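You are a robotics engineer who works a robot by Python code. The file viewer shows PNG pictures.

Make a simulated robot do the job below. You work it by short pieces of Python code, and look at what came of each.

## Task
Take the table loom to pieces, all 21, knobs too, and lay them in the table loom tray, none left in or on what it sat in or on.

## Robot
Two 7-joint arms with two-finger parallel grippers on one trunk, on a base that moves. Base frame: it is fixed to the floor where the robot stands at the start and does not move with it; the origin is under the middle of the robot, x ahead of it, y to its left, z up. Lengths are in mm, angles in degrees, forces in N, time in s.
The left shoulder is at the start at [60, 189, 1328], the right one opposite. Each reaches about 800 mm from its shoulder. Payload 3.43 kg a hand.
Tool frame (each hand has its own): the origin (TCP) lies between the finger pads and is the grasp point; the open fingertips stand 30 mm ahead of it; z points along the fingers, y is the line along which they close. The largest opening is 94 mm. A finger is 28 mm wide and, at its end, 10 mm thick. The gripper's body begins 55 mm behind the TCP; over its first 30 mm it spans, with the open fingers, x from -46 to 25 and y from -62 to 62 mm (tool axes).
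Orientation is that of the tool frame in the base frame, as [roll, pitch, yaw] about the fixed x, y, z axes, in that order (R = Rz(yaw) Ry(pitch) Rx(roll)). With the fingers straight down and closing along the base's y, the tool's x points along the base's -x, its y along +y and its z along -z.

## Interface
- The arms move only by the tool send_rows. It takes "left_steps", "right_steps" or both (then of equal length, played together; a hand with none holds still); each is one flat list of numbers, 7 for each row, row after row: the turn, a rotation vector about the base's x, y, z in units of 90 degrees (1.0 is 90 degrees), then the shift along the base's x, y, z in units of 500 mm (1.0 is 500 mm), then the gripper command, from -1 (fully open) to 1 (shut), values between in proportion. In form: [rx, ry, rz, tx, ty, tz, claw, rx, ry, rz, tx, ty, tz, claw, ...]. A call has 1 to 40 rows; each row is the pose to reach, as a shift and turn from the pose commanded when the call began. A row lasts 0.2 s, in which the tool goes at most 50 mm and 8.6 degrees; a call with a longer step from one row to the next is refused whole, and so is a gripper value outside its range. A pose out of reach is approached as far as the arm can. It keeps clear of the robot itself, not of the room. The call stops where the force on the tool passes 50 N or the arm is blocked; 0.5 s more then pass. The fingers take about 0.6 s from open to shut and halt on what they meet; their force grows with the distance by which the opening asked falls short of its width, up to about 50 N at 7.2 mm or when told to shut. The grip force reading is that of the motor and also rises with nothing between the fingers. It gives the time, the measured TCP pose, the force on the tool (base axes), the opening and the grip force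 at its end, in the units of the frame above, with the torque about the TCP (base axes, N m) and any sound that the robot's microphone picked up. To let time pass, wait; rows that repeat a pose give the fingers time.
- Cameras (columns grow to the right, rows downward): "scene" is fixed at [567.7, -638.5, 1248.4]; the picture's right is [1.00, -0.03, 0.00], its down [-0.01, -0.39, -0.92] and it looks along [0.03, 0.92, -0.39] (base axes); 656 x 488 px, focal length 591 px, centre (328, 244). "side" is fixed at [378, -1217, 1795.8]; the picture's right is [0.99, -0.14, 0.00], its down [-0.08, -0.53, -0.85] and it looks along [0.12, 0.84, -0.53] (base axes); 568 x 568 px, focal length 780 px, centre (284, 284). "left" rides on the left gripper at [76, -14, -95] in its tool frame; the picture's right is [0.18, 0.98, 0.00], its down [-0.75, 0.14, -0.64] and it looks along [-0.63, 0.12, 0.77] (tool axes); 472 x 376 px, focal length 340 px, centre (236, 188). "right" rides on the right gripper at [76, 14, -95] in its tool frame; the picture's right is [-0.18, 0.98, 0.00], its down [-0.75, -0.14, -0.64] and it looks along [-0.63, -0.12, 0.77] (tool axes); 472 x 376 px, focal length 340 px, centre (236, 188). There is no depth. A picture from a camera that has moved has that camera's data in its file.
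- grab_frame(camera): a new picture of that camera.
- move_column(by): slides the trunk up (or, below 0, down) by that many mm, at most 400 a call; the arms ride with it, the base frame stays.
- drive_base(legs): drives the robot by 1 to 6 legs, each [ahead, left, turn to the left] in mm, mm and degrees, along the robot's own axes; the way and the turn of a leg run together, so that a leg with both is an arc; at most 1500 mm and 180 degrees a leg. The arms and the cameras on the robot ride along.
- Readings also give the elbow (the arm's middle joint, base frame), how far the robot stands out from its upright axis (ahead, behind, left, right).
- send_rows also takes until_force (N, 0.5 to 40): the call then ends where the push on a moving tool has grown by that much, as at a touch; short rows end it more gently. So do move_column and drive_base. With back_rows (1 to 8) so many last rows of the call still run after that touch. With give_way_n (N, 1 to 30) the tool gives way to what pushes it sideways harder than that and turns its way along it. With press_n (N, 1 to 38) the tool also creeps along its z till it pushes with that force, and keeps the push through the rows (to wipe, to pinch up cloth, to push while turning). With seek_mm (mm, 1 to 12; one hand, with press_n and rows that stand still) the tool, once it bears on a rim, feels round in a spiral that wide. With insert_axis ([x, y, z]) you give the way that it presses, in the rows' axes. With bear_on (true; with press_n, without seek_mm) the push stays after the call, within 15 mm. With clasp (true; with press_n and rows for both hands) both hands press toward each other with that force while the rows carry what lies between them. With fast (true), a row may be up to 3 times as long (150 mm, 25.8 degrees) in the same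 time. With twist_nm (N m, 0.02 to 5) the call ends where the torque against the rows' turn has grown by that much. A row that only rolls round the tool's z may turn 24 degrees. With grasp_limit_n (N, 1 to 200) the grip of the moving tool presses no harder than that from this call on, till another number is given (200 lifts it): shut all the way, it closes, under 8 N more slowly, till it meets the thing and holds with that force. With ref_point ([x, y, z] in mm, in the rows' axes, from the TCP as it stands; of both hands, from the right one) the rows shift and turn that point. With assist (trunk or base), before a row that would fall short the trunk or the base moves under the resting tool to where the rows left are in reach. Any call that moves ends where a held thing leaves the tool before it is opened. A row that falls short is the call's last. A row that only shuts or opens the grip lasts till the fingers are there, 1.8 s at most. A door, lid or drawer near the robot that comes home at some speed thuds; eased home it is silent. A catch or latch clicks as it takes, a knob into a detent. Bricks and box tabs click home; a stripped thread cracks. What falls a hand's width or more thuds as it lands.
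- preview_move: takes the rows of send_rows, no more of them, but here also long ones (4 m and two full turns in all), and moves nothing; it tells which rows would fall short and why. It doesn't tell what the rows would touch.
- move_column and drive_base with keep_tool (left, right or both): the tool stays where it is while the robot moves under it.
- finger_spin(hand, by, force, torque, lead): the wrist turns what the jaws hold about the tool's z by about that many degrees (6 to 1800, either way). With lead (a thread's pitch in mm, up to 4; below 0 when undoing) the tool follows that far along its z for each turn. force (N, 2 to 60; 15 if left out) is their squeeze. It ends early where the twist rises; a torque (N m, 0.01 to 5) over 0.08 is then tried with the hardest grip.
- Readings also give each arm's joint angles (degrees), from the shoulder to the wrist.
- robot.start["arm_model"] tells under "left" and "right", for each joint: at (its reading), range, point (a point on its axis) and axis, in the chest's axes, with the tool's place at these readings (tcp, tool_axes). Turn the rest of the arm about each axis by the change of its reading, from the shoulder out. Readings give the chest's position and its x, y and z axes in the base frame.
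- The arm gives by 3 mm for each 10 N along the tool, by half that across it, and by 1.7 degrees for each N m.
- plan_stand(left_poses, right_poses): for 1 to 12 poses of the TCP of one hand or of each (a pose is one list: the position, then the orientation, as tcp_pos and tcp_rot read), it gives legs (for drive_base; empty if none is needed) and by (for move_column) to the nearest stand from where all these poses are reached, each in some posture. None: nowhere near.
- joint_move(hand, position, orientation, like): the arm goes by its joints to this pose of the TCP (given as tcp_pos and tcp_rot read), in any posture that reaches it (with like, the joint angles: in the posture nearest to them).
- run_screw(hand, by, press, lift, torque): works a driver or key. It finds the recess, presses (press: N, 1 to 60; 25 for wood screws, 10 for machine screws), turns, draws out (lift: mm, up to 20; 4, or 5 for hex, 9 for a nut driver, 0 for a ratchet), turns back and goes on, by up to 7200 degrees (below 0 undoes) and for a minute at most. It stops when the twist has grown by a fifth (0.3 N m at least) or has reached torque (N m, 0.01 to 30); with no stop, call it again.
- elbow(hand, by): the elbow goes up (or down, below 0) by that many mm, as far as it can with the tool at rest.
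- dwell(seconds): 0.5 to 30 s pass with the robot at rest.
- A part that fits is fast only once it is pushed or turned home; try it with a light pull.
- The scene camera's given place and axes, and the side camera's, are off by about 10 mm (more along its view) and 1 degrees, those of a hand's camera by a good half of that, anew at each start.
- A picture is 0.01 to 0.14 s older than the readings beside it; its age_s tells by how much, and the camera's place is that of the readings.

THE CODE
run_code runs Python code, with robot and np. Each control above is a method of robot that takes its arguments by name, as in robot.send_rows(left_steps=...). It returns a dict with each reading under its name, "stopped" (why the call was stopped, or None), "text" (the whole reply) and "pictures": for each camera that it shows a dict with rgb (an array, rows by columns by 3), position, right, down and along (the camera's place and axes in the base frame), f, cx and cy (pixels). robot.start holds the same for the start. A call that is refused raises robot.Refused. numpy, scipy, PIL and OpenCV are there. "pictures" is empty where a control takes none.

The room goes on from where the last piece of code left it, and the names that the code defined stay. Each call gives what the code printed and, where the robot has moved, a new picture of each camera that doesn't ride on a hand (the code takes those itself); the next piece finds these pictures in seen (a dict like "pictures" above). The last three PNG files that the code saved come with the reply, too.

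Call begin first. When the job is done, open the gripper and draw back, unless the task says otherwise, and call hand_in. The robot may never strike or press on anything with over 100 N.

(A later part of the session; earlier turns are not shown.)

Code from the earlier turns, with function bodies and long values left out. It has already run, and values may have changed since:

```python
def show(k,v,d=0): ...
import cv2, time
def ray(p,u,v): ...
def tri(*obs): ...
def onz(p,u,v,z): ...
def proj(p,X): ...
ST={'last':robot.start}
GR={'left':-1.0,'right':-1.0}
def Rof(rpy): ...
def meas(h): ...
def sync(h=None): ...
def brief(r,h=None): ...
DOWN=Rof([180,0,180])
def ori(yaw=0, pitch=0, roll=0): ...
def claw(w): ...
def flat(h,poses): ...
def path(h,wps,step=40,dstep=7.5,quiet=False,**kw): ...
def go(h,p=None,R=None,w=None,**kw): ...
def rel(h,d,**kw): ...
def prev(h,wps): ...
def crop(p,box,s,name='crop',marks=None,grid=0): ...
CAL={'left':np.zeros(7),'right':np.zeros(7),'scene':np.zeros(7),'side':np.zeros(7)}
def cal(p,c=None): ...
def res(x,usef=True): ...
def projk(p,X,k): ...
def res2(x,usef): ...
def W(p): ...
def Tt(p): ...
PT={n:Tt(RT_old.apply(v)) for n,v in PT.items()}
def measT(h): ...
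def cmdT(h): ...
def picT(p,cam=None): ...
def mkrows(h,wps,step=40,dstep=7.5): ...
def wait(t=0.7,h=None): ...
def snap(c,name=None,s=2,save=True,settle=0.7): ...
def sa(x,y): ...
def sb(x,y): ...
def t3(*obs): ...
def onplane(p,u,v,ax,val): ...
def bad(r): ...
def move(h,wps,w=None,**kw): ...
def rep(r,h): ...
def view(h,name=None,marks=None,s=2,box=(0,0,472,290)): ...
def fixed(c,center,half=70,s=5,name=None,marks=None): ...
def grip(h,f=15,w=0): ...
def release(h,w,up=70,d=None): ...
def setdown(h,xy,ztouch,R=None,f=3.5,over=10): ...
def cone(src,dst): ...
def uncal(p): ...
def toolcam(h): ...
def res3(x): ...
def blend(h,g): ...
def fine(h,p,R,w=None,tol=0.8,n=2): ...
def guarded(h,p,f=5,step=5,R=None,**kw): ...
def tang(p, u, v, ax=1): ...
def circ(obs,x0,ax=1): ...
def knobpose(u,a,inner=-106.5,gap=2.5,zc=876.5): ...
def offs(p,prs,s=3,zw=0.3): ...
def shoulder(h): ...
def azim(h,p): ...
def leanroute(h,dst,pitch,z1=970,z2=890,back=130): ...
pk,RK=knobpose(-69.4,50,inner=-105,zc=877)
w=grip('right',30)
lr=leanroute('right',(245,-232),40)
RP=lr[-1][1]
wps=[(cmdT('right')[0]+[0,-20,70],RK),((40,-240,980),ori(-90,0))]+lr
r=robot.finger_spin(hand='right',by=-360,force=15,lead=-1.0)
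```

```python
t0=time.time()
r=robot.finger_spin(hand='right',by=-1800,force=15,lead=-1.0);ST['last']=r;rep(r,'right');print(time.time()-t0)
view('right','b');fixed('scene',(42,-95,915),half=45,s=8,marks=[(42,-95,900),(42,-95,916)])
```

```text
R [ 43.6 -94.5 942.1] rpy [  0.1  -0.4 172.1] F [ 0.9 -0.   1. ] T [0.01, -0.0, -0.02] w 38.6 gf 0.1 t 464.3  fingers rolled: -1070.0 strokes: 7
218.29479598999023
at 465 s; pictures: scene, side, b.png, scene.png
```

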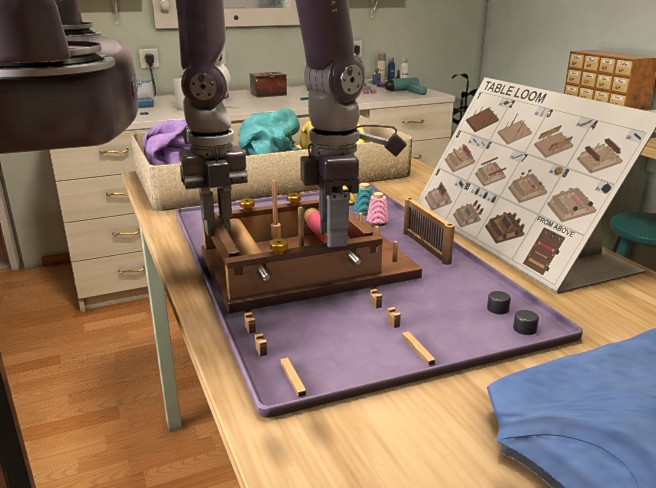

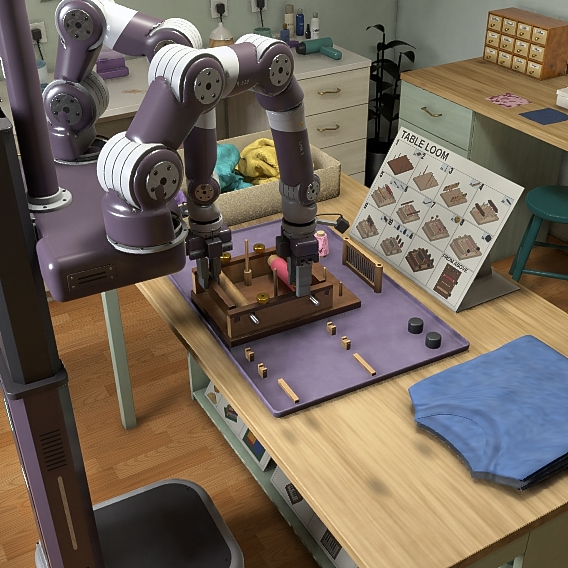

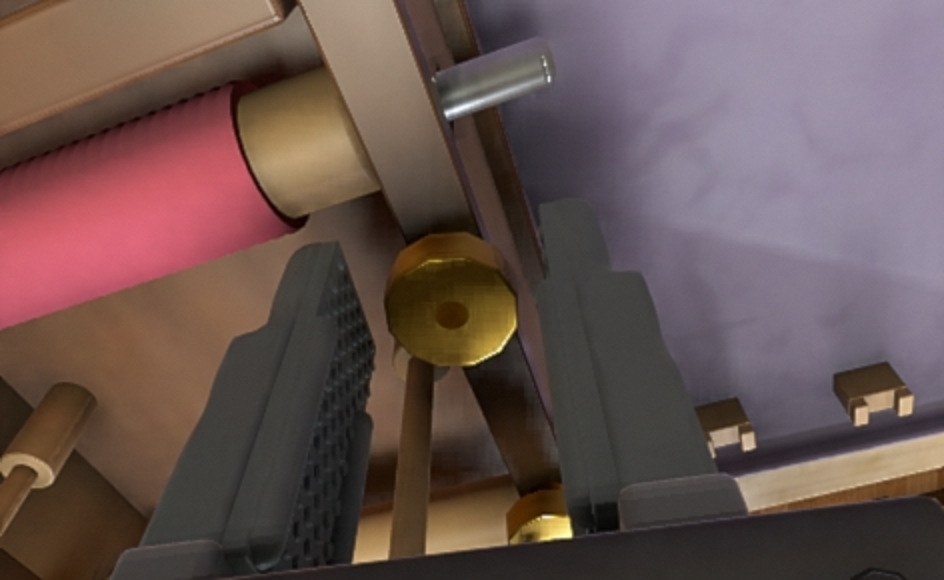

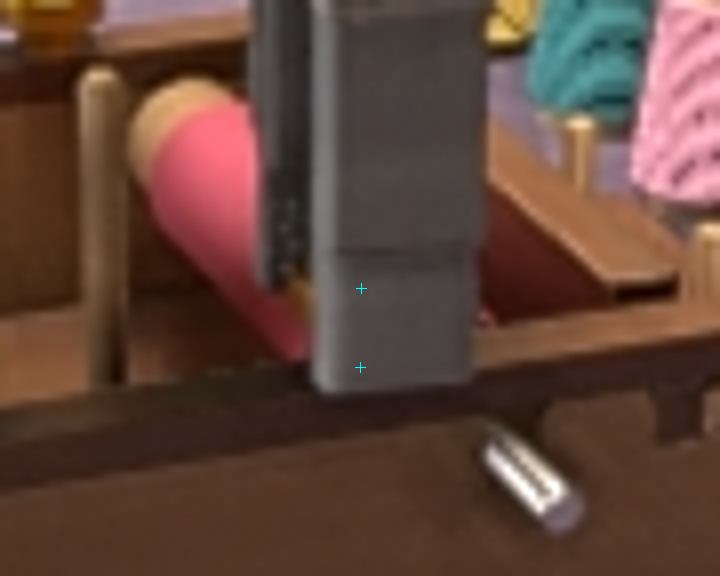

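```python
print(r['text']);print(r['stopped'],[k for k in r if not k.startswith(('left','right'))])
```

```text
time_s: 464.3
left_tcp_pos: [420.1, 214.0, 924.3]
left_tcp_rot: [-179.8, 0.0, 109.1]
left_contact_force: [-0.6, 0.6, 0.1]
left_mean force: [0.07, 0.24, 0.13]
left_torque: [0.04, 0.04, -0.03]
left_gripper_width: 15.0
left_grasp_force: 31.6
left_joint angles: [-33.9, 16.3, 79.1, 84.3, 15.5, 0.3, -71.7]
left_elbow: [383.2, 221.6, 1400.8]
right_tcp_pos: [602.9, 139.5, 942.1]
right_tcp_rot: [179.9, 0.4, 11.2]
right_contact_force: [0.9, 0.3, 1.0]
right_mean force: [0.22, -0.14, -0.09]
right_torque: [0.01, 0.0, -0.02]
right_gripper_width: 38.6
right_grasp_force: 0.1
right_joint angles: [-18.8, 41.5, 40.9, 84.4, 0.1, 13.6, -153.4]
right_elbow: [528.0, 82.1, 1402.5]
trunk travel left (down, up): [-870.0, 120.0]
robot x, y, heading: [197.7, 76.2, 19.5]
stands out: [506.0, 260.0, 280.0, 272.0]
chest position: [199.0, 75.9, 1297.6]
chest axes: [[0.9445, 0.3284, -0.0015], [-0.3284, 0.9445, 0.0001], [0.0014, 0.0004, 1.0]]
fingers rolled: -1070.0
strokes: 7
None ['stopped', 'text', 'time_s', 'trunk travel left (down, up)', 'robot x, y, heading', 'stands out', 'chest position', 'chest axes', 'fingers rolled', 'strokes', 'pictures']
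at 465 s; pictures: none, as the robot has not moved
```

```python
def spin(h,by=-1800):
    r=robot.finger_spin(hand=h,by=by,force=15,lead=-1.0);ST['last']=r;sync(h)
    w=r[h+'_gripper_width'];GR[h]=1.0 if r[h+'_grasp_force']>3 else claw(w)
    rep(r,h);return r
sync('right');GR['right']=claw(38)
path('right',[((42.7,-94.8,942),ori(86)),((42.7,-94.8,942),ori(0))])
r=spin('right')
view('right','b')
```

```text
R [ 40.7 -94.6 941.4] rpy [ 0.2  0.2 -0. ] F [-0.4 -0.4  0.3] T [0.01, 0.03, 0.0] w 38.6 gf 0.1 t 470.5  
R [ 42.5 -94.  948.3] rpy [  0.1  -0.4 170.3] F [ 0.9 -2.4  0. ] T [-0.02, -0.0, -0.05] w 24.6 gf 10.6 t 479.1 STOP:it has come off its thread and is still held fingers rolled: -170.0 strokes: 2 stopped: it has come off its thread and is still held
at 480 s; pictures: scene, side, b.png
```

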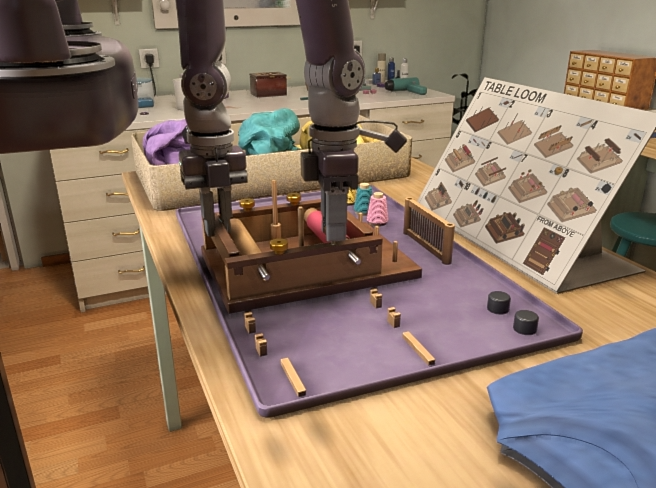

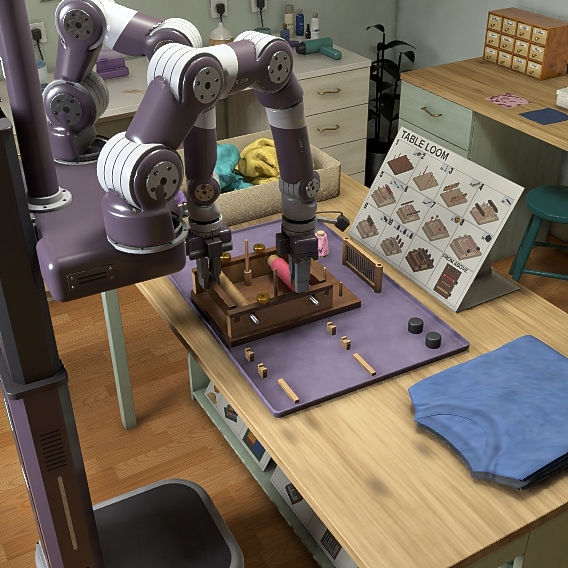

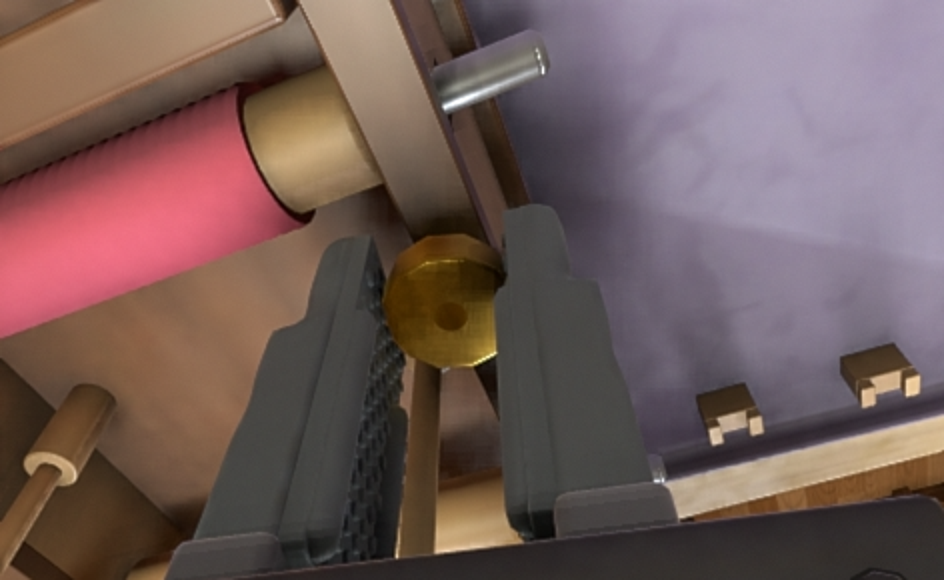

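```python
def carry_nut(h,dst,via):
    p,R=measT(h)
    r=guarded(h,cmdT(h)[0]+[0,0,22],6,step=2,grasp_limit_n=15);assert not bad(r)
    assert r[h+'_gripper_width']>20
    yaw=(R*DOWN.inv()).as_euler('xyz',degrees=True)[2]
    p=cmdT(h)[0]
    move(h,[((p[0],p[1],1010),None),((via[0],via[1],1010),ori(yaw/2)),((dst[0],dst[1],960),ori(0))],step=30)
    setdown(h,dst,858,ori(0))
    release(h,40,up=80)
carry_nut('right',(185,-295),(110,-200))
view('right')
```

```text
R [ 42.5 -95.3 969.3] rpy [  0.1  -0.4 170.3] F [-0.   0.2  0.3] T [0.01, 0.04, -0.01] w 24.6 gf 10.7 t 482.1  
R [ 186.  -293.6  869.4] rpy [ 0.2  0.3 -0.2] F [-0.2  0.7 -0.7] T [-0.01, 0.03, -0.04] w 24.6 gf 10.9 t 491.9  
R [ 187.3 -294.   858. ] rpy [ 0.2  0.3 -0.2] F [-0.5  0.1  1.1] T [0.01, 0.01, 0.0] w 24.6 gf 10.2 t 493.8 STOP:stopped in row 7 (right hand): the force on the tool changed by as much as was asked 
R [ 188.4 -294.4  857.9] rpy [-0.2  0.2 -0.1] F [-0.7  0.5 -0.7] T [0.01, 0.01, 0.0] w 39.7 gf 0.1 t 494.9  
R [ 185.1 -294.2  939.6] rpy [-0.2  0.1 -0.1] F [-0.2 -0.6  0.3] T [-0.02, -0.0, 0.02] w 39.7 gf 0.0 t 497.8
at 498 s; pictures: scene, side, right.png
```

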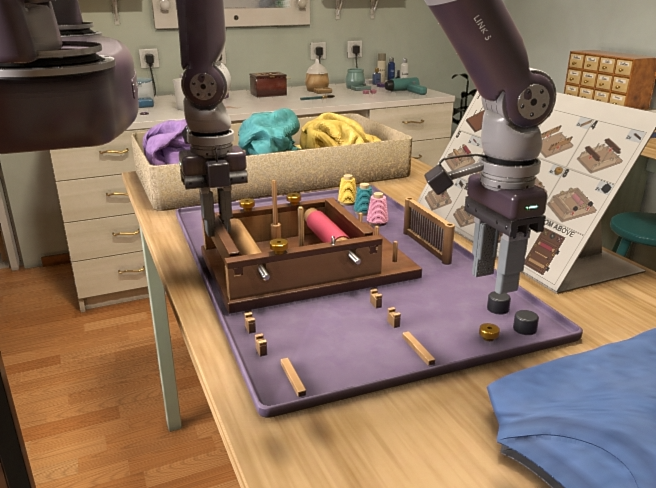

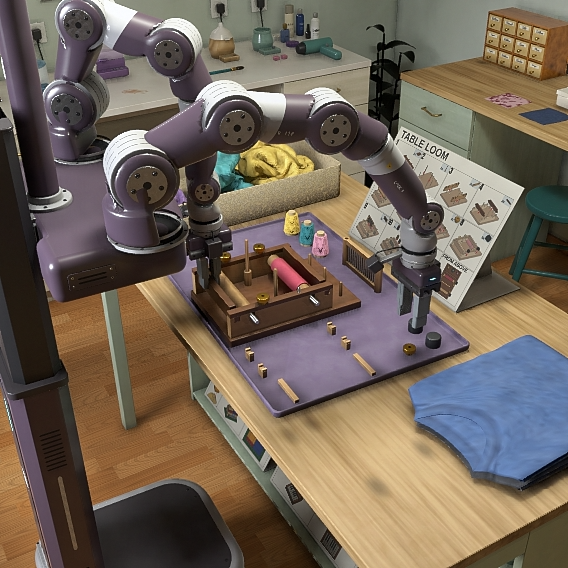

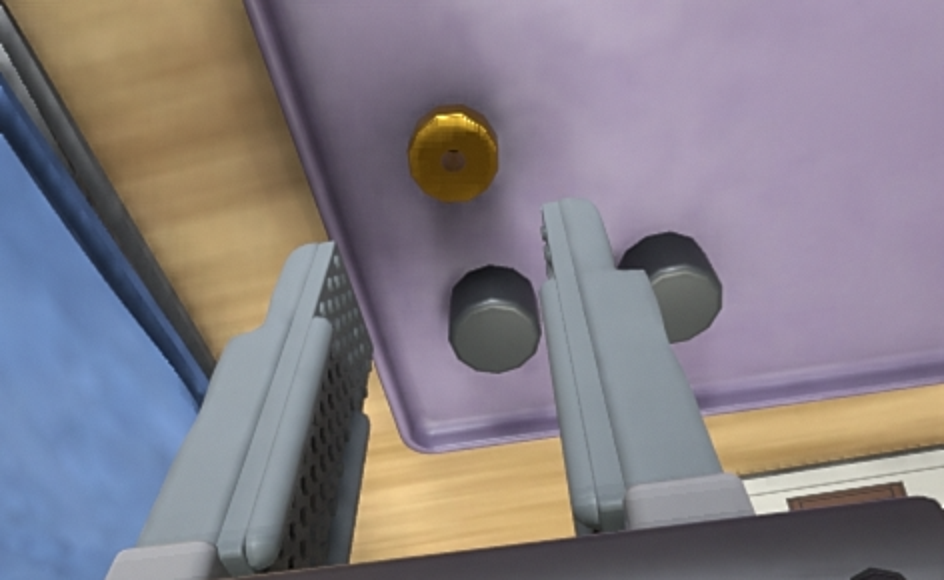

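```python
move('right',[((100,-280,1020),ori(0),40)])
release('left',24,up=100)
move('left',[((-90,120,1040),ori(-90),24),((60,130,1040),ori(-90),24),((104.8,35,990),ori(-90),24)])
fine('left',(105,35,945),ori(-90),n=2)
r=guarded('left',(105,35,926),4,step=3);assert not bad(r)
grip('left',35)
move('right',[((-30,-170,1020),ori(0,0),40),((-42,-95,1005),ori(0,0),40)],step=35)
fine('right',(-41.7,-95,975),ori(0),n=2)
view('right',marks=[PT['NR'],(42.5,-95,900)],s=3)
```

```text
L [-105.5   36.2  925.4] rpy [ -0.3   0.  -90. ] F [ 0.2  0.3 -0.5] T [0.01, 0.02, -0.01] w 24.0 gf 0.0 t 500.4  
L [-103.7   33.4 1024.4] rpy [ -0.2  -0.  -90. ] F [ 0.3 -0.5 -0.5] T [-0.01, 0.01, 0.0] w 24.0 gf 0.1 t 503.6  
L [104.8  35.5 945.5] rpy [  0.   0. -90.] F [ 0.2  1.2 -0.3] T [0.02, -0.02, -0.02] w 24.0 gf 0.1 t 510.4  
L [105.   34.2 925.4] rpy [ -0.1   0.  -90. ] F [-0.1 -0.8  0.8] T [0.0, -0.02, -0.03] w 24.0 gf 0.0 t 512.1  
L [105.1  34.3 925.5] rpy [  0.4   0.2 -90. ] F [ 1.4 -0.7  3.2] T [-0.04, -0.01, -0.05] w 15.0 gf 29.5 t 513.9  
R [-42.3 -94.2 975. ] rpy [ 0.1  0.2 -0.3] F [ 0.3  0.1 -0.8] T [-0.04, -0.01, 0.0] w 39.7 gf 0.0 t 518.5
at 519 s; pictures: scene, side, right.png
```

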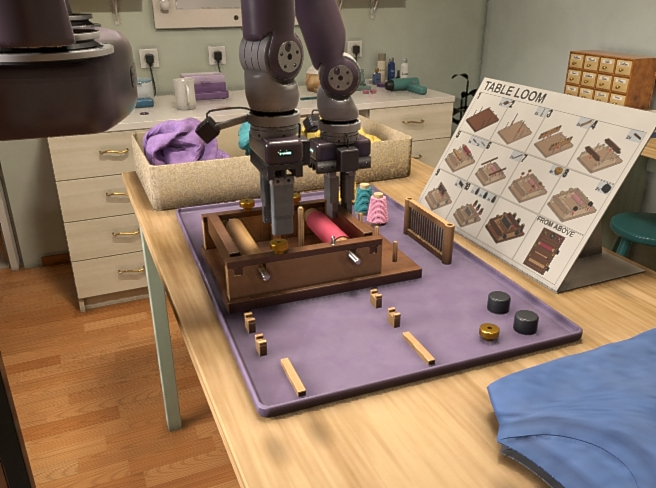

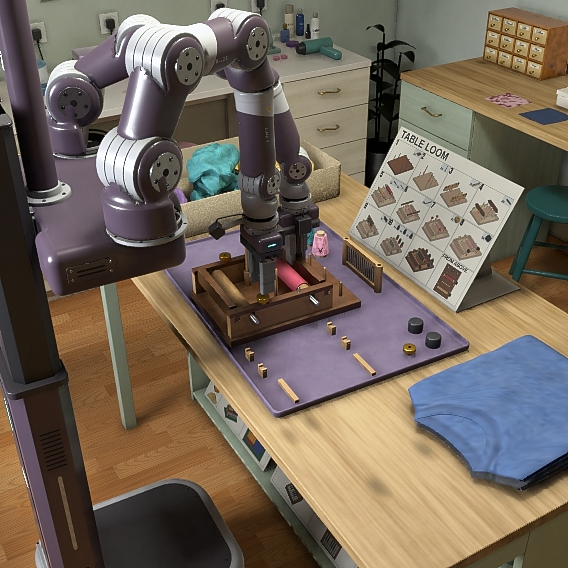

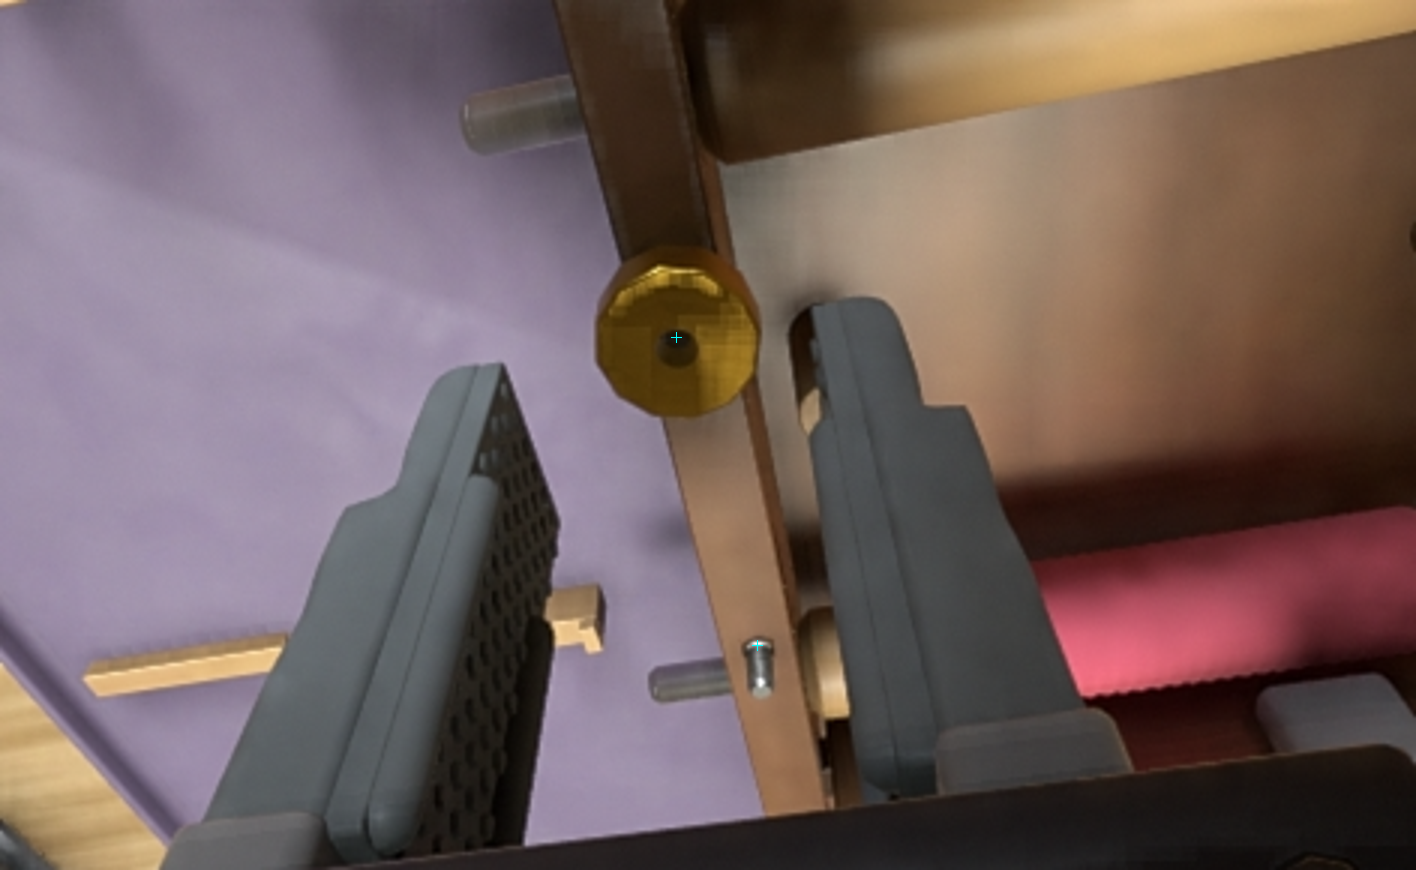

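```python
r=guarded('right',(-41.7,-95,937),4,step=3);assert not bad(r)
grip('right',15)
r=spin('right')
view('right','b')
```

```text
R [-43.4 -95.7 935.6] rpy [ 0.1  0.2 -0.3] F [-0.5  1.   0.4] T [0.01, 0.04, 0.0] w 39.7 gf 0.0 t 522.6  
R [-41.9 -94.2 935.6] rpy [-0.1  0.1  0.1] F [0.2 3.  2.8] T [0.01, -0.03, 0.03] w 26.3 gf 13.5 t 524.5  
R [-41.4 -95.6 938.8] rpy [   0.1    0.1 -176.7] F [-0.6  0.2  0.7] T [0.03, -0.04, -0.03] w 40.7 gf 0.0 t 592.5  fingers rolled: -950.0 strokes: 7
at 593 s; pictures: scene, side, b.png
```

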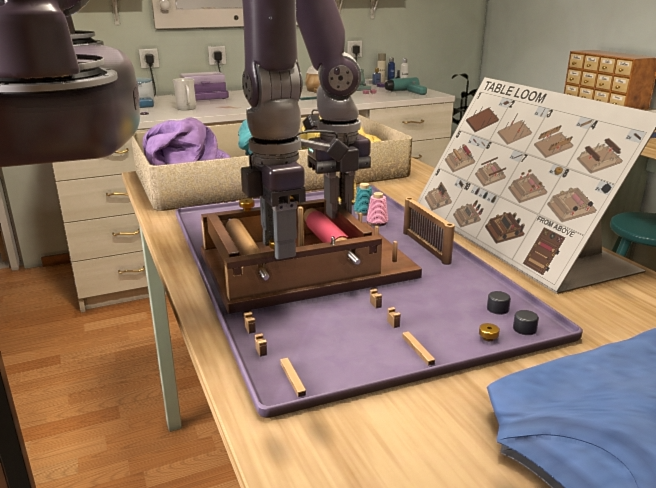

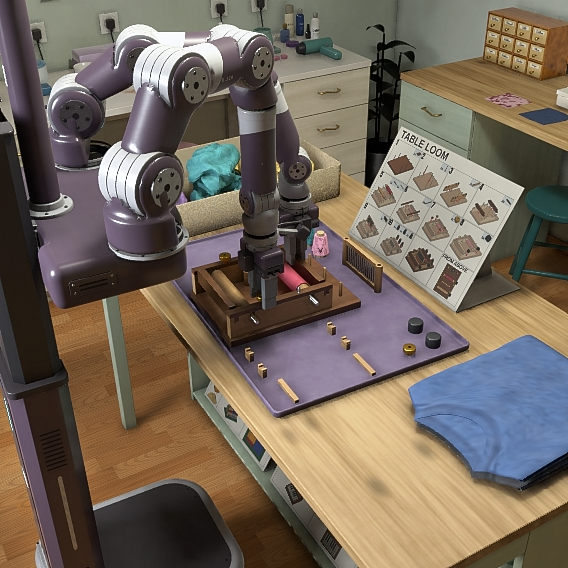

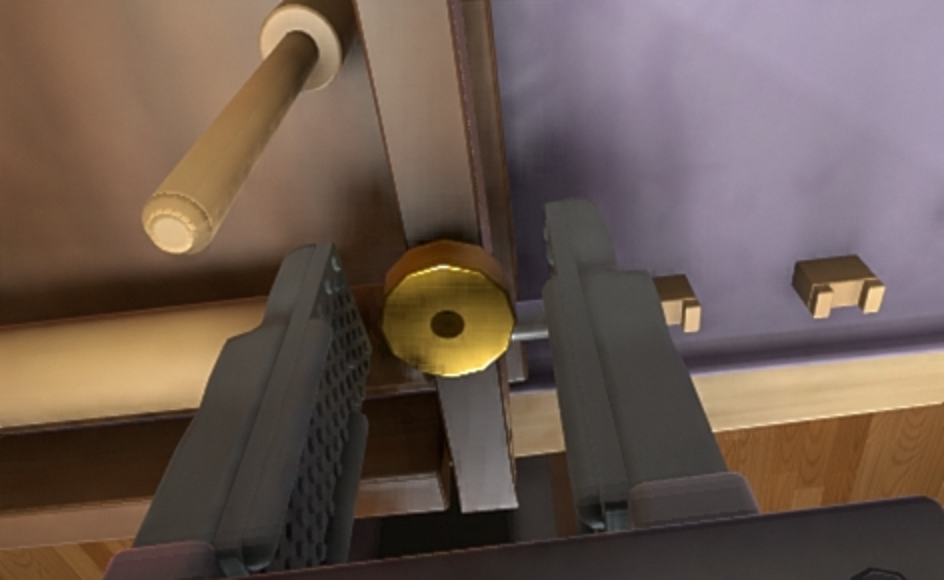

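```python
def yawof(h,lo=-90):
    y=(measT(h)[1]*DOWN.inv()).as_euler('xyz',degrees=True)[2];return (y-lo)%360+lo
def rewind(h,xy,y0,lo):
    sync(h);z=cmdT(h)[0][2];y=yawof(h,lo)
    path(h,[((xy[0],xy[1],z),ori((y+y0)/2)),((xy[0],xy[1],z),ori(y0))],quiet=True);fine(h,(xy[0],xy[1],z),ori(y0),n=1)
def carry_nut(h,dst,via,lo=-90):
    r=guarded(h,cmdT(h)[0]+[0,0,22],6,step=2,grasp_limit_n=15);assert not bad(r)
    assert r[h+'_gripper_width']>20
    yaw=yawof(h,lo)
    p=cmdT(h)[0]
    move(h,[((p[0],p[1],1010),None),((via[0],via[1],1010),ori(yaw/2)),((dst[0],dst[1],960),ori(0))],step=30)
    setdown(h,dst,858,ori(0))
    release(h,40,up=80)
rewind('right',(-41.6,-94.8),0,-90)
r=spin('right')
view('right','b')
```

```text
R [-43.2 -96.7 938.4] rpy [-0.2  0.2 -0.1] F [-0.3  0.1  0.7] T [0.02, -0.02, -0.01] w 40.7 gf 0.0 t 600.5  
R [-41.6 -95.  945.9] rpy [  0.6  -0.3 179.3] F [-0.3 -0.3 -0.5] T [0.04, 0.04, 0.03] w 24.4 gf 13.3 t 635.1 STOP:it has come off its thread and is still held fingers rolled: -539.0 strokes: 4 stopped: it has come off its thread and is still held
at 636 s; pictures: scene, side, b.png
```

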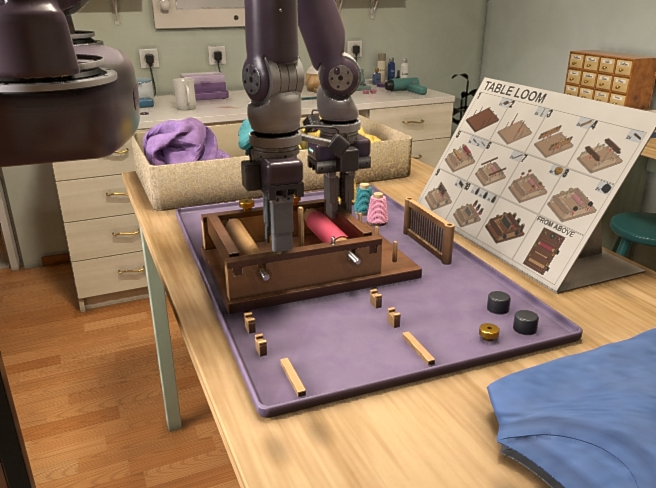

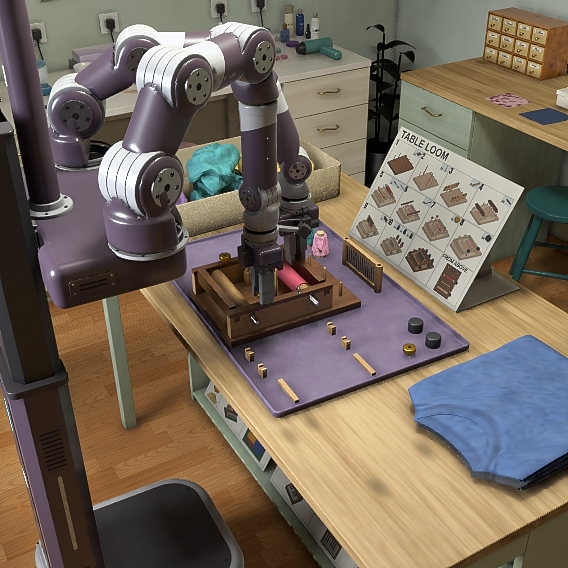

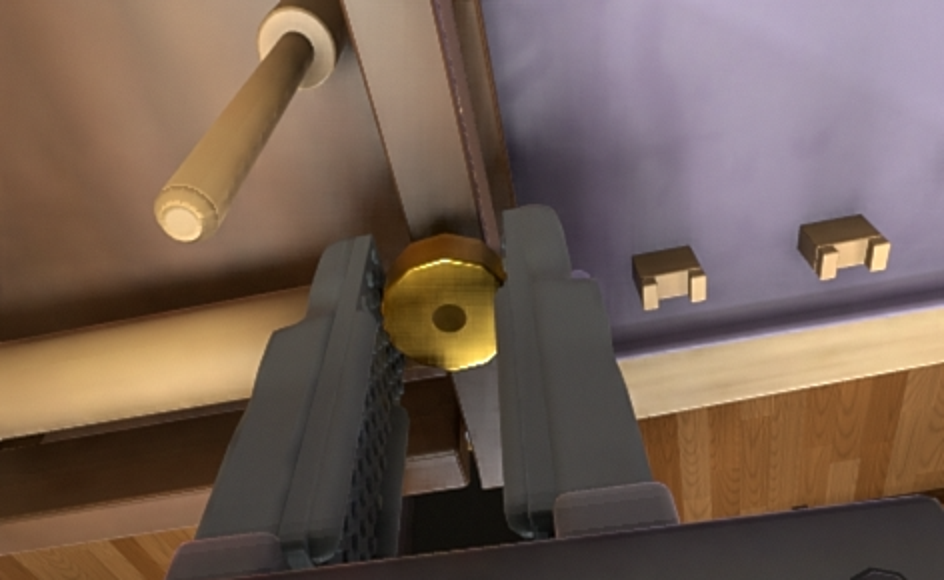

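```python
carry_nut('right',(185,-238),(30,-220))
move('right',[((100,-300,1050),ori(0),40),((60,-340,1130),ori(0),40)])
release('left',24,up=100)
move('left',[((70,120,1030),ori(-45),40),((42,95,1005),ori(0),40)],step=35)
fine('left',(42,95,975),ori(0),n=2)
view('left',marks=[PT['FL'],PT['FLo'],PT['bFL']],s=3)
```

```text
R [-41.7 -96.2 968.4] rpy [  0.6  -0.2 179.3] F [ 0.2  0.9 -1.2] T [0.03, -0.0, 0.0] w 24.4 gf 13.7 t 638.2  
R [ 185.6 -238.1  868.5] rpy [ 0.2  0.1 -0. ] F [ 0.   0.  -0.8] T [0.03, -0.0, -0.01] w 24.4 gf 13.5 t 647.8  
R [ 185.3 -239.1  856.7] rpy [ 0.2  0.1 -0. ] F [0.6 0.3 0.7] T [0.03, 0.01, 0.02] w 24.4 gf 14.1 t 649.7 STOP:stopped in row 7 (right hand): the force on the tool changed by as much as was asked 
R [ 185.5 -239.2  856.5] rpy [ 0.2  0.1 -0. ] F [ 0.5 -0.8  0.5] T [0.01, 0.01, -0.01] w 40.6 gf 0.0 t 650.8  
R [ 186.  -237.2  937.1] rpy [-0.2 -0.1  0.1] F [-1.  -0.3 -1. ] T [-0.01, 0.0, 0.05] w 40.6 gf 0.0 t 653.8  
L [103.9  34.5 925.4] rpy [  0.1   0.1 -90.1] F [ 0.3  0.2 -0.5] T [0.01, -0.01, 0.0] w 24.3 gf 0.0 t 656.6  
L [ 104.1   33.7 1027.4] rpy [  0.2   0.2 -90. ] F [0.4 0.4 0.3] T [0.0, 0.03, -0.01] w 24.3 gf 0.1 t 659.8  
L [ 41.2  96.3 974.9] rpy [-0.1  0.2  0.1] F [-0.1  0.9 -0.6] T [-0.06, 0.01, -0.01] w 40.0 gf 0.1 t 665.5
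at 666 s; pictures: scene, side, left.png
```

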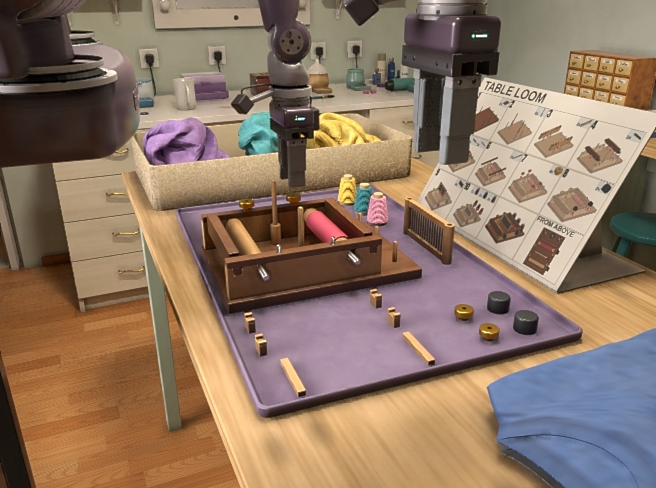

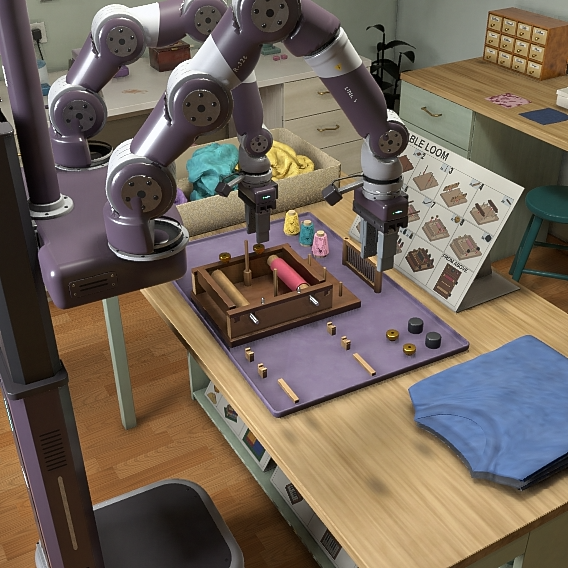

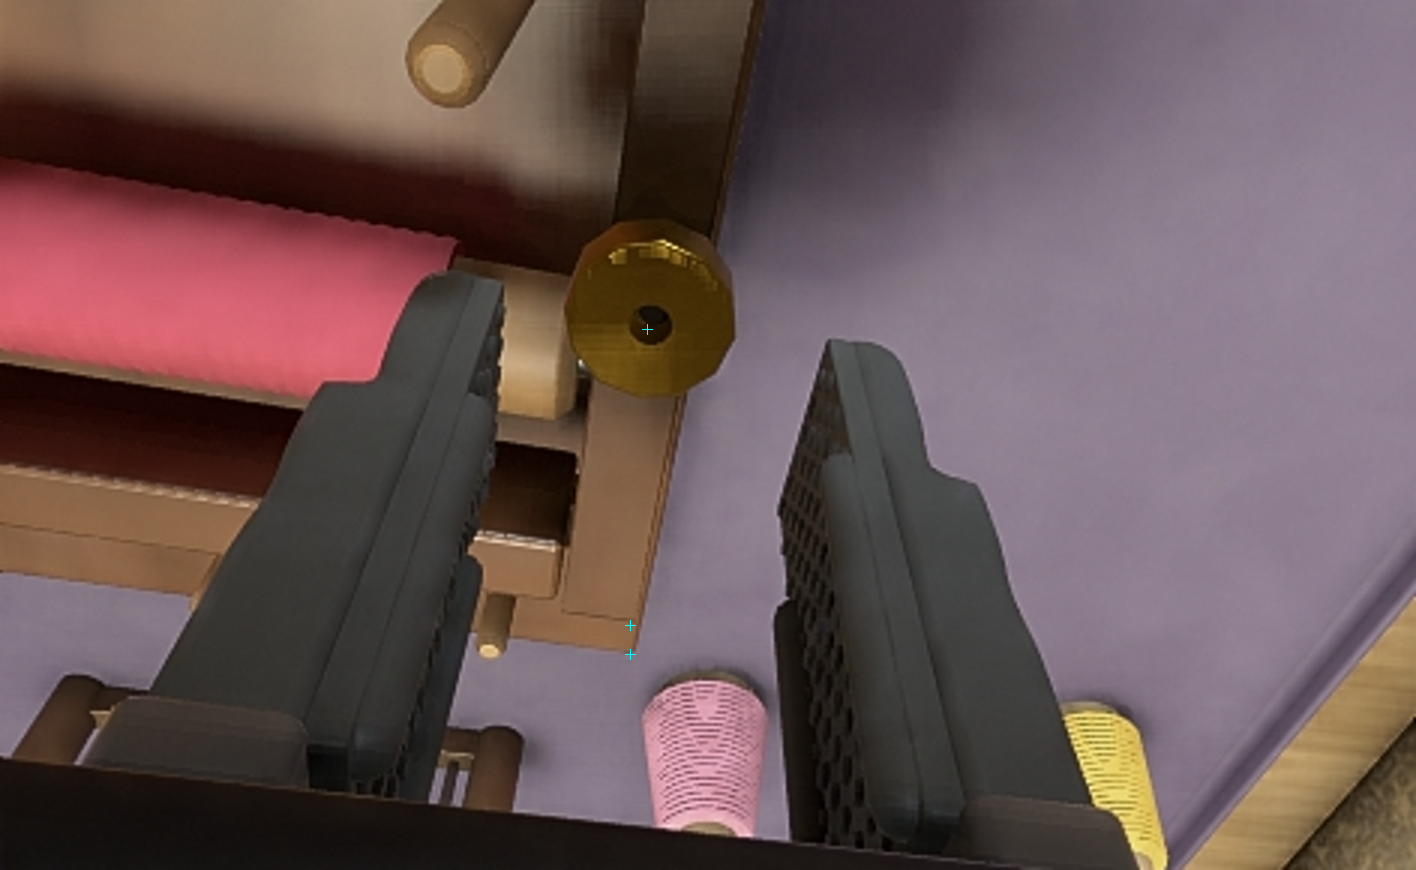

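```python
go('left',(41.7,95.3,975),ori(-30),quiet=True)
fine('left',(41.7,95.3,965),ori(-30),n=2)
r=guarded('left',(41.7,95.3,937),4,step=3);assert not bad(r)
grip('left',15)
r=spin('left')
view('left','b')
```

```text
L [ 41.2  96.5 965. ] rpy [  0.3  -0.2 -30.3] F [0.1 0.7 1.2] T [0.0, 0.0, -0.02] w 40.0 gf 0.0 t 669.9  
L [ 42.   96.8 937.9] rpy [  0.3  -0.3 -30.3] F [-0.1  0.3  0.2] T [0.02, 0.0, -0.03] w 40.0 gf 0.0 t 672.4  
L [ 42.1  94.2 938.1] rpy [  0.2   0.1 -29.7] F [-2.1 -4.9  2.3] T [-0.06, 0.01, 0.04] w 25.3 gf 12.4 t 674.3  
L [ 43.3  94.9 942.7] rpy [  0.1  -0.3 140.7] F [0.3 0.1 0.1] T [-0.02, -0.03, 0.0] w 39.5 gf 0.1 t 740.2  fingers rolled: -891.0 strokes: 7
at 741 s; pictures: scene, side, b.png
```

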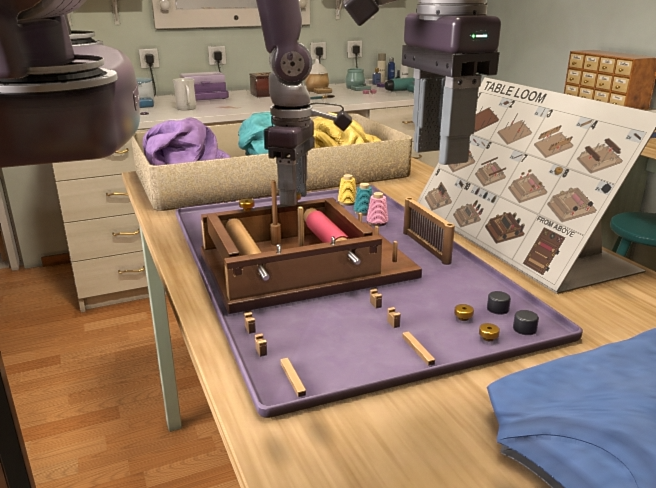

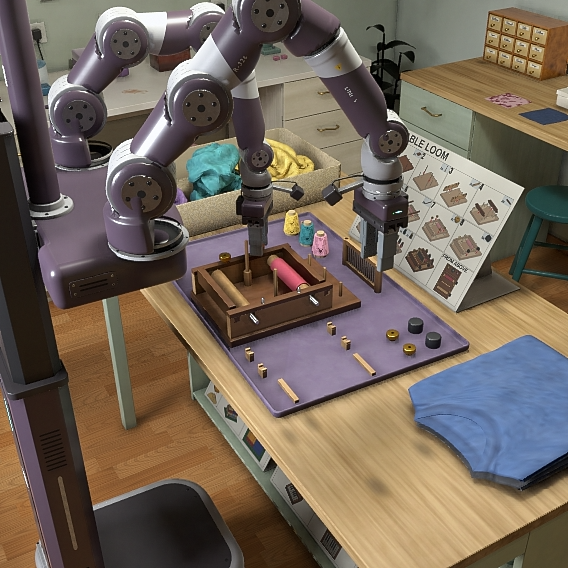

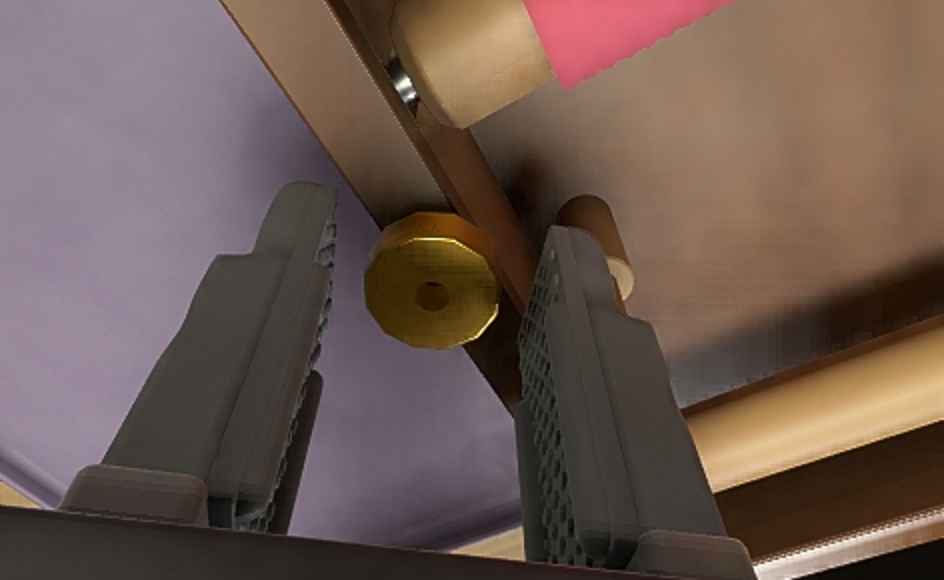

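```python
rewind('left',(42,95),-30,-120)
r=spin('left')
view('left','b')
```

```text
L [ 41.4  95.  943.4] rpy [ -0.1   0.1 -30.1] F [ 0.2  0.8 -0.7] T [-0.05, -0.02, -0.01] w 39.5 gf 0.1 t 748.1  
L [ 42.2  94.5 951.2] rpy [  0.4  -0.5 140.7] F [ 0.5 -0.5 -0.9] T [-0.01, 0.01, -0.03] w 24.5 gf 10.5 t 793.7 STOP:it has come off its thread and is still held fingers rolled: -710.0 strokes: 5 stopped: it has come off its thread and is still held
at 794 s; pictures: scene, side, b.png
```

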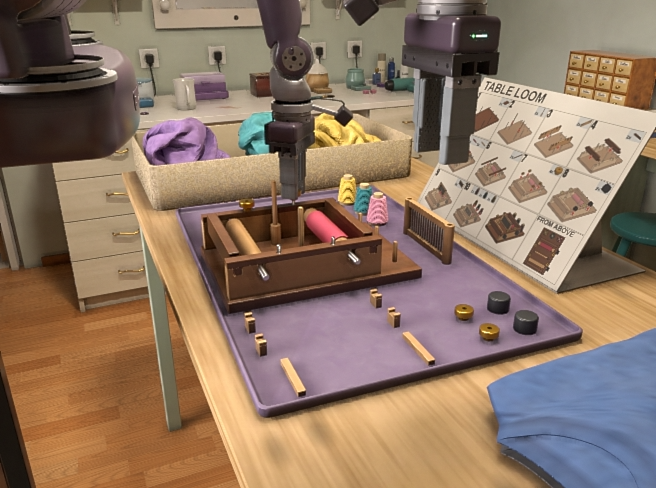

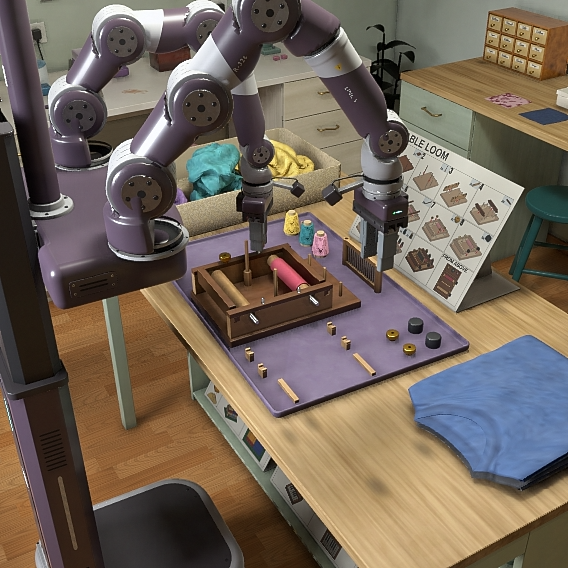

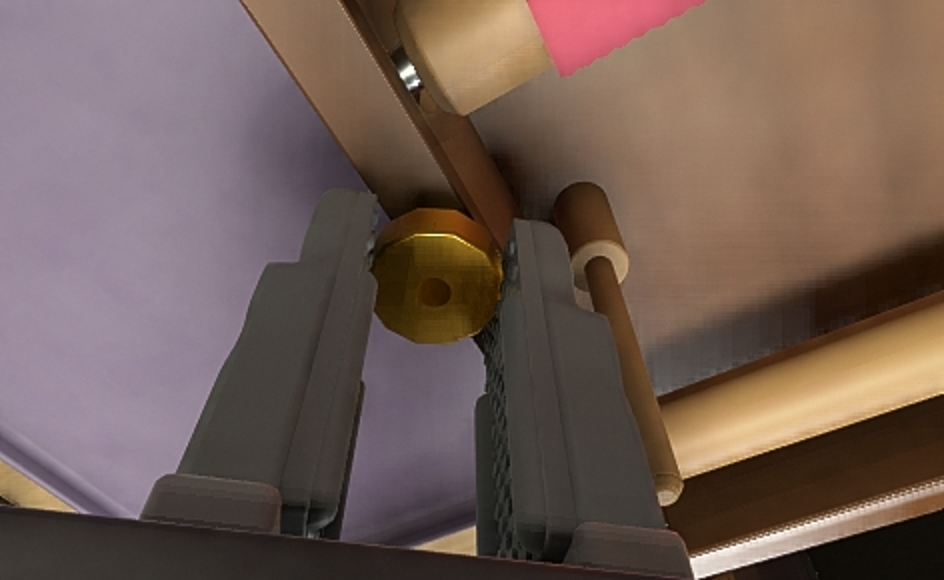

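```python
carry_nut('left',(170,230),(100,170),lo=-120)
move('left',[((100,200,1010),ori(-10),40),((-20,150,1020),ori(-30),40),((-41.8,95,1005),ori(-30),40)],step=35)
fine('left',(-41.8,94.8,970),ori(-30),n=3)
view('left',marks=[PT['NL'],(42.1,95,900)],s=3)
```

```text
L [ 42.4  93.8 973.2] rpy [  0.4  -0.5 140.7] F [-0.4  0.3 -0.4] T [-0.02, 0.02, -0.02] w 24.5 gf 10.9 t 796.8  
L [169.2 229.7 868.9] rpy [ 0.1  0.  -0. ] F [ 0.2  1.3 -1.2] T [-0.04, 0.01, -0.04] w 24.5 gf 10.4 t 804.7  
L [170.7 232.  861.6] rpy [-0.  0. -0.] F [-0.4 -0.2 -0.7] T [-0.07, 0.02, -0.03] w 24.5 gf 10.2 t 806.3 STOP:stopped in row 5 (left hand): the force on the tool changed by as much as was asked 
L [170.7 232.2 861.6] rpy [ 0.1  0.  -0. ] F [ 0.5 -0.2  0.2] T [0.02, 0.02, 0.04] w 39.6 gf 0.1 t 807.4  
L [169.9 229.8 941.5] rpy [ 0.1  0.  -0. ] F [ 0.1 -0.1  0.4] T [0.01, -0.0, -0.02] w 39.6 gf 0.1 t 810.3  
L [-42.1  94.9 969.7] rpy [  0.3  -0.2 -30. ] F [-0.  -0.7 -0.3] T [0.01, 0.02, -0.01] w 39.6 gf 0.1 t 817.0
at 818 s; pictures: scene, side, left.png
```

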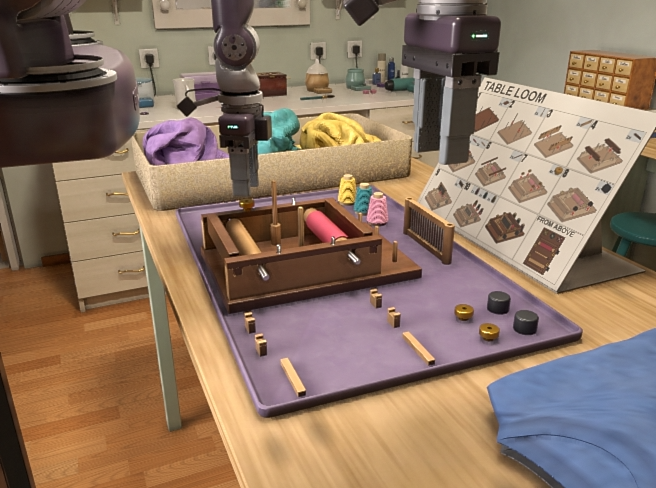

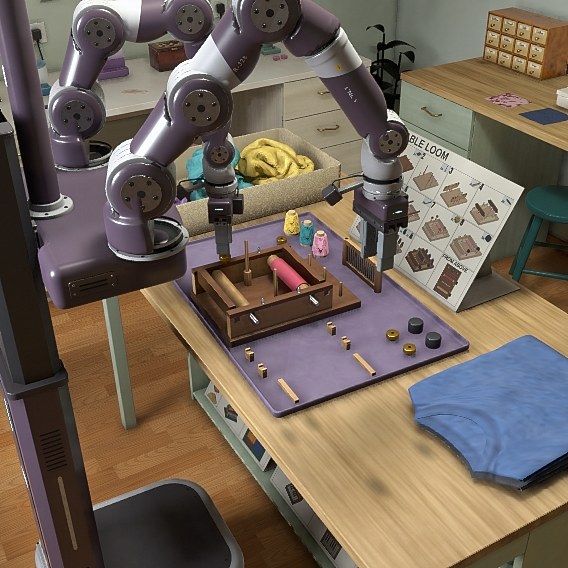

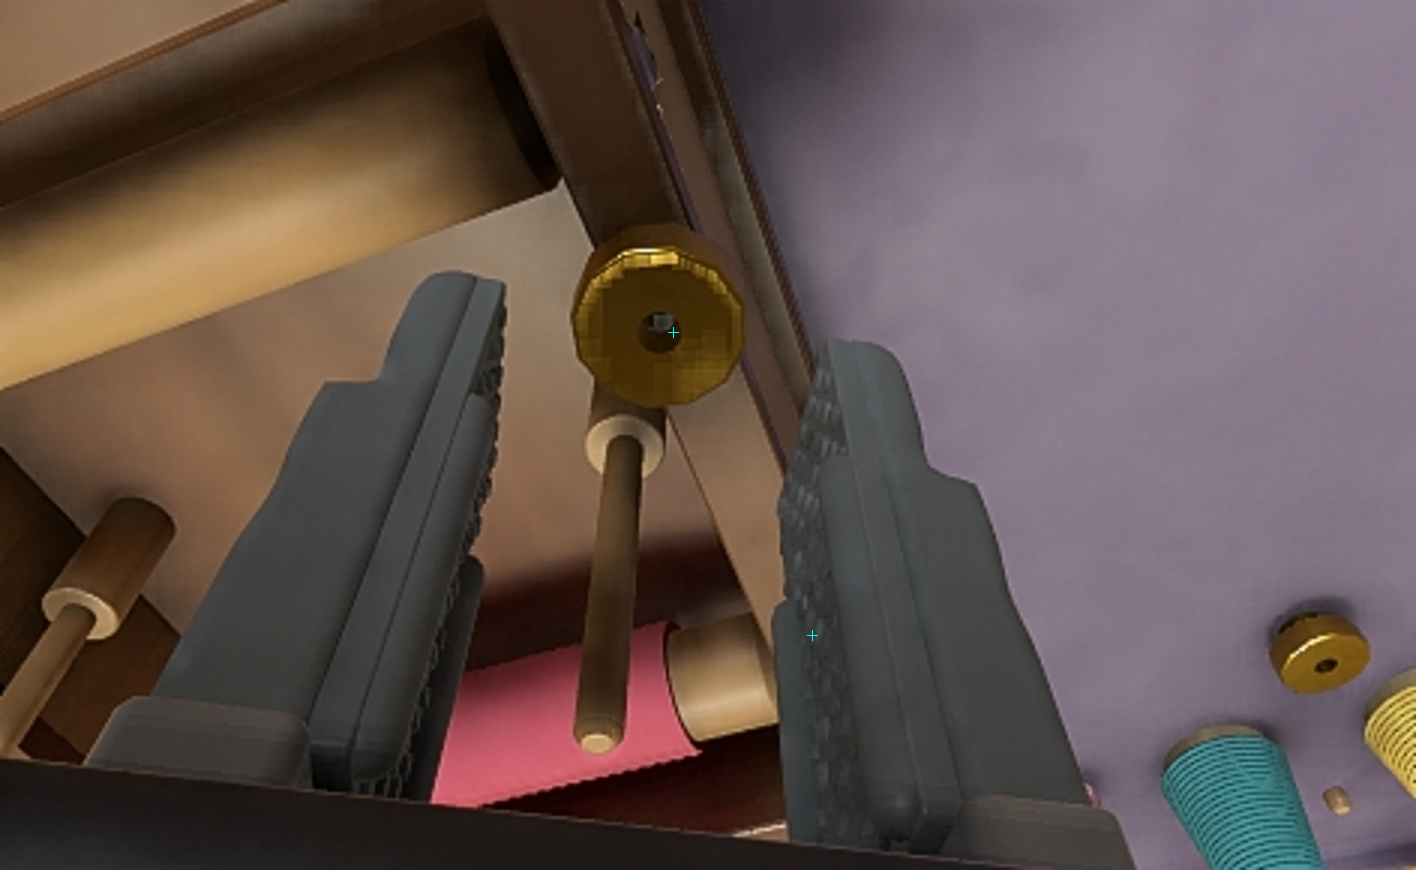

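```python
def camtool(h,pic=None,pose=None):
    tp,tR=pose or cmdT(h);c=cal(toolcam(h),CAL[h]);q=dict(c)
    q['position']=tp+[0,0,-2]+tR.apply(c['position'])
    for k in('right','down','along'): q[k]=tR.apply(c[k])
    if pic is not None: q['rgb']=pic['rgb']
    return q
X=onz(camtool('left'),659/3,332/3,916);print(X,cmdT('left')[0])
xy=(X[:2]+np.array([-41.6,94.8]))/2
r=guarded('left',(xy[0],xy[1],936),4,step=3);assert not bad(r)
grip('left',15)
r=spin('left')
view('left','b')
```

```text
[-41.   94.8 916. ] [-41.9  94.8 969.9]
L [-40.9  94.  937.8] rpy [  0.1  -0.1 -30. ] F [-0.4  0.8 -0.3] T [0.0, 0.0, 0.02] w 39.6 gf 0.1 t 820.9  
L [-40.5  93.9 938.8] rpy [  0.2   0.1 -29.8] F [-0.1  0.4  1.2] T [0.01, -0.04, 0.0] w 25.3 gf 12.9 t 822.8  
L [-41.5  93.6 940.7] rpy [  0.3  -0.6 137.5] F [-0.4  0.1 -0.1] T [-0.02, 0.04, -0.03] w 39.5 gf 0.1 t 889.4  fingers rolled: -890.0 strokes: 7
at 890 s; pictures: scene, side, b.png
```

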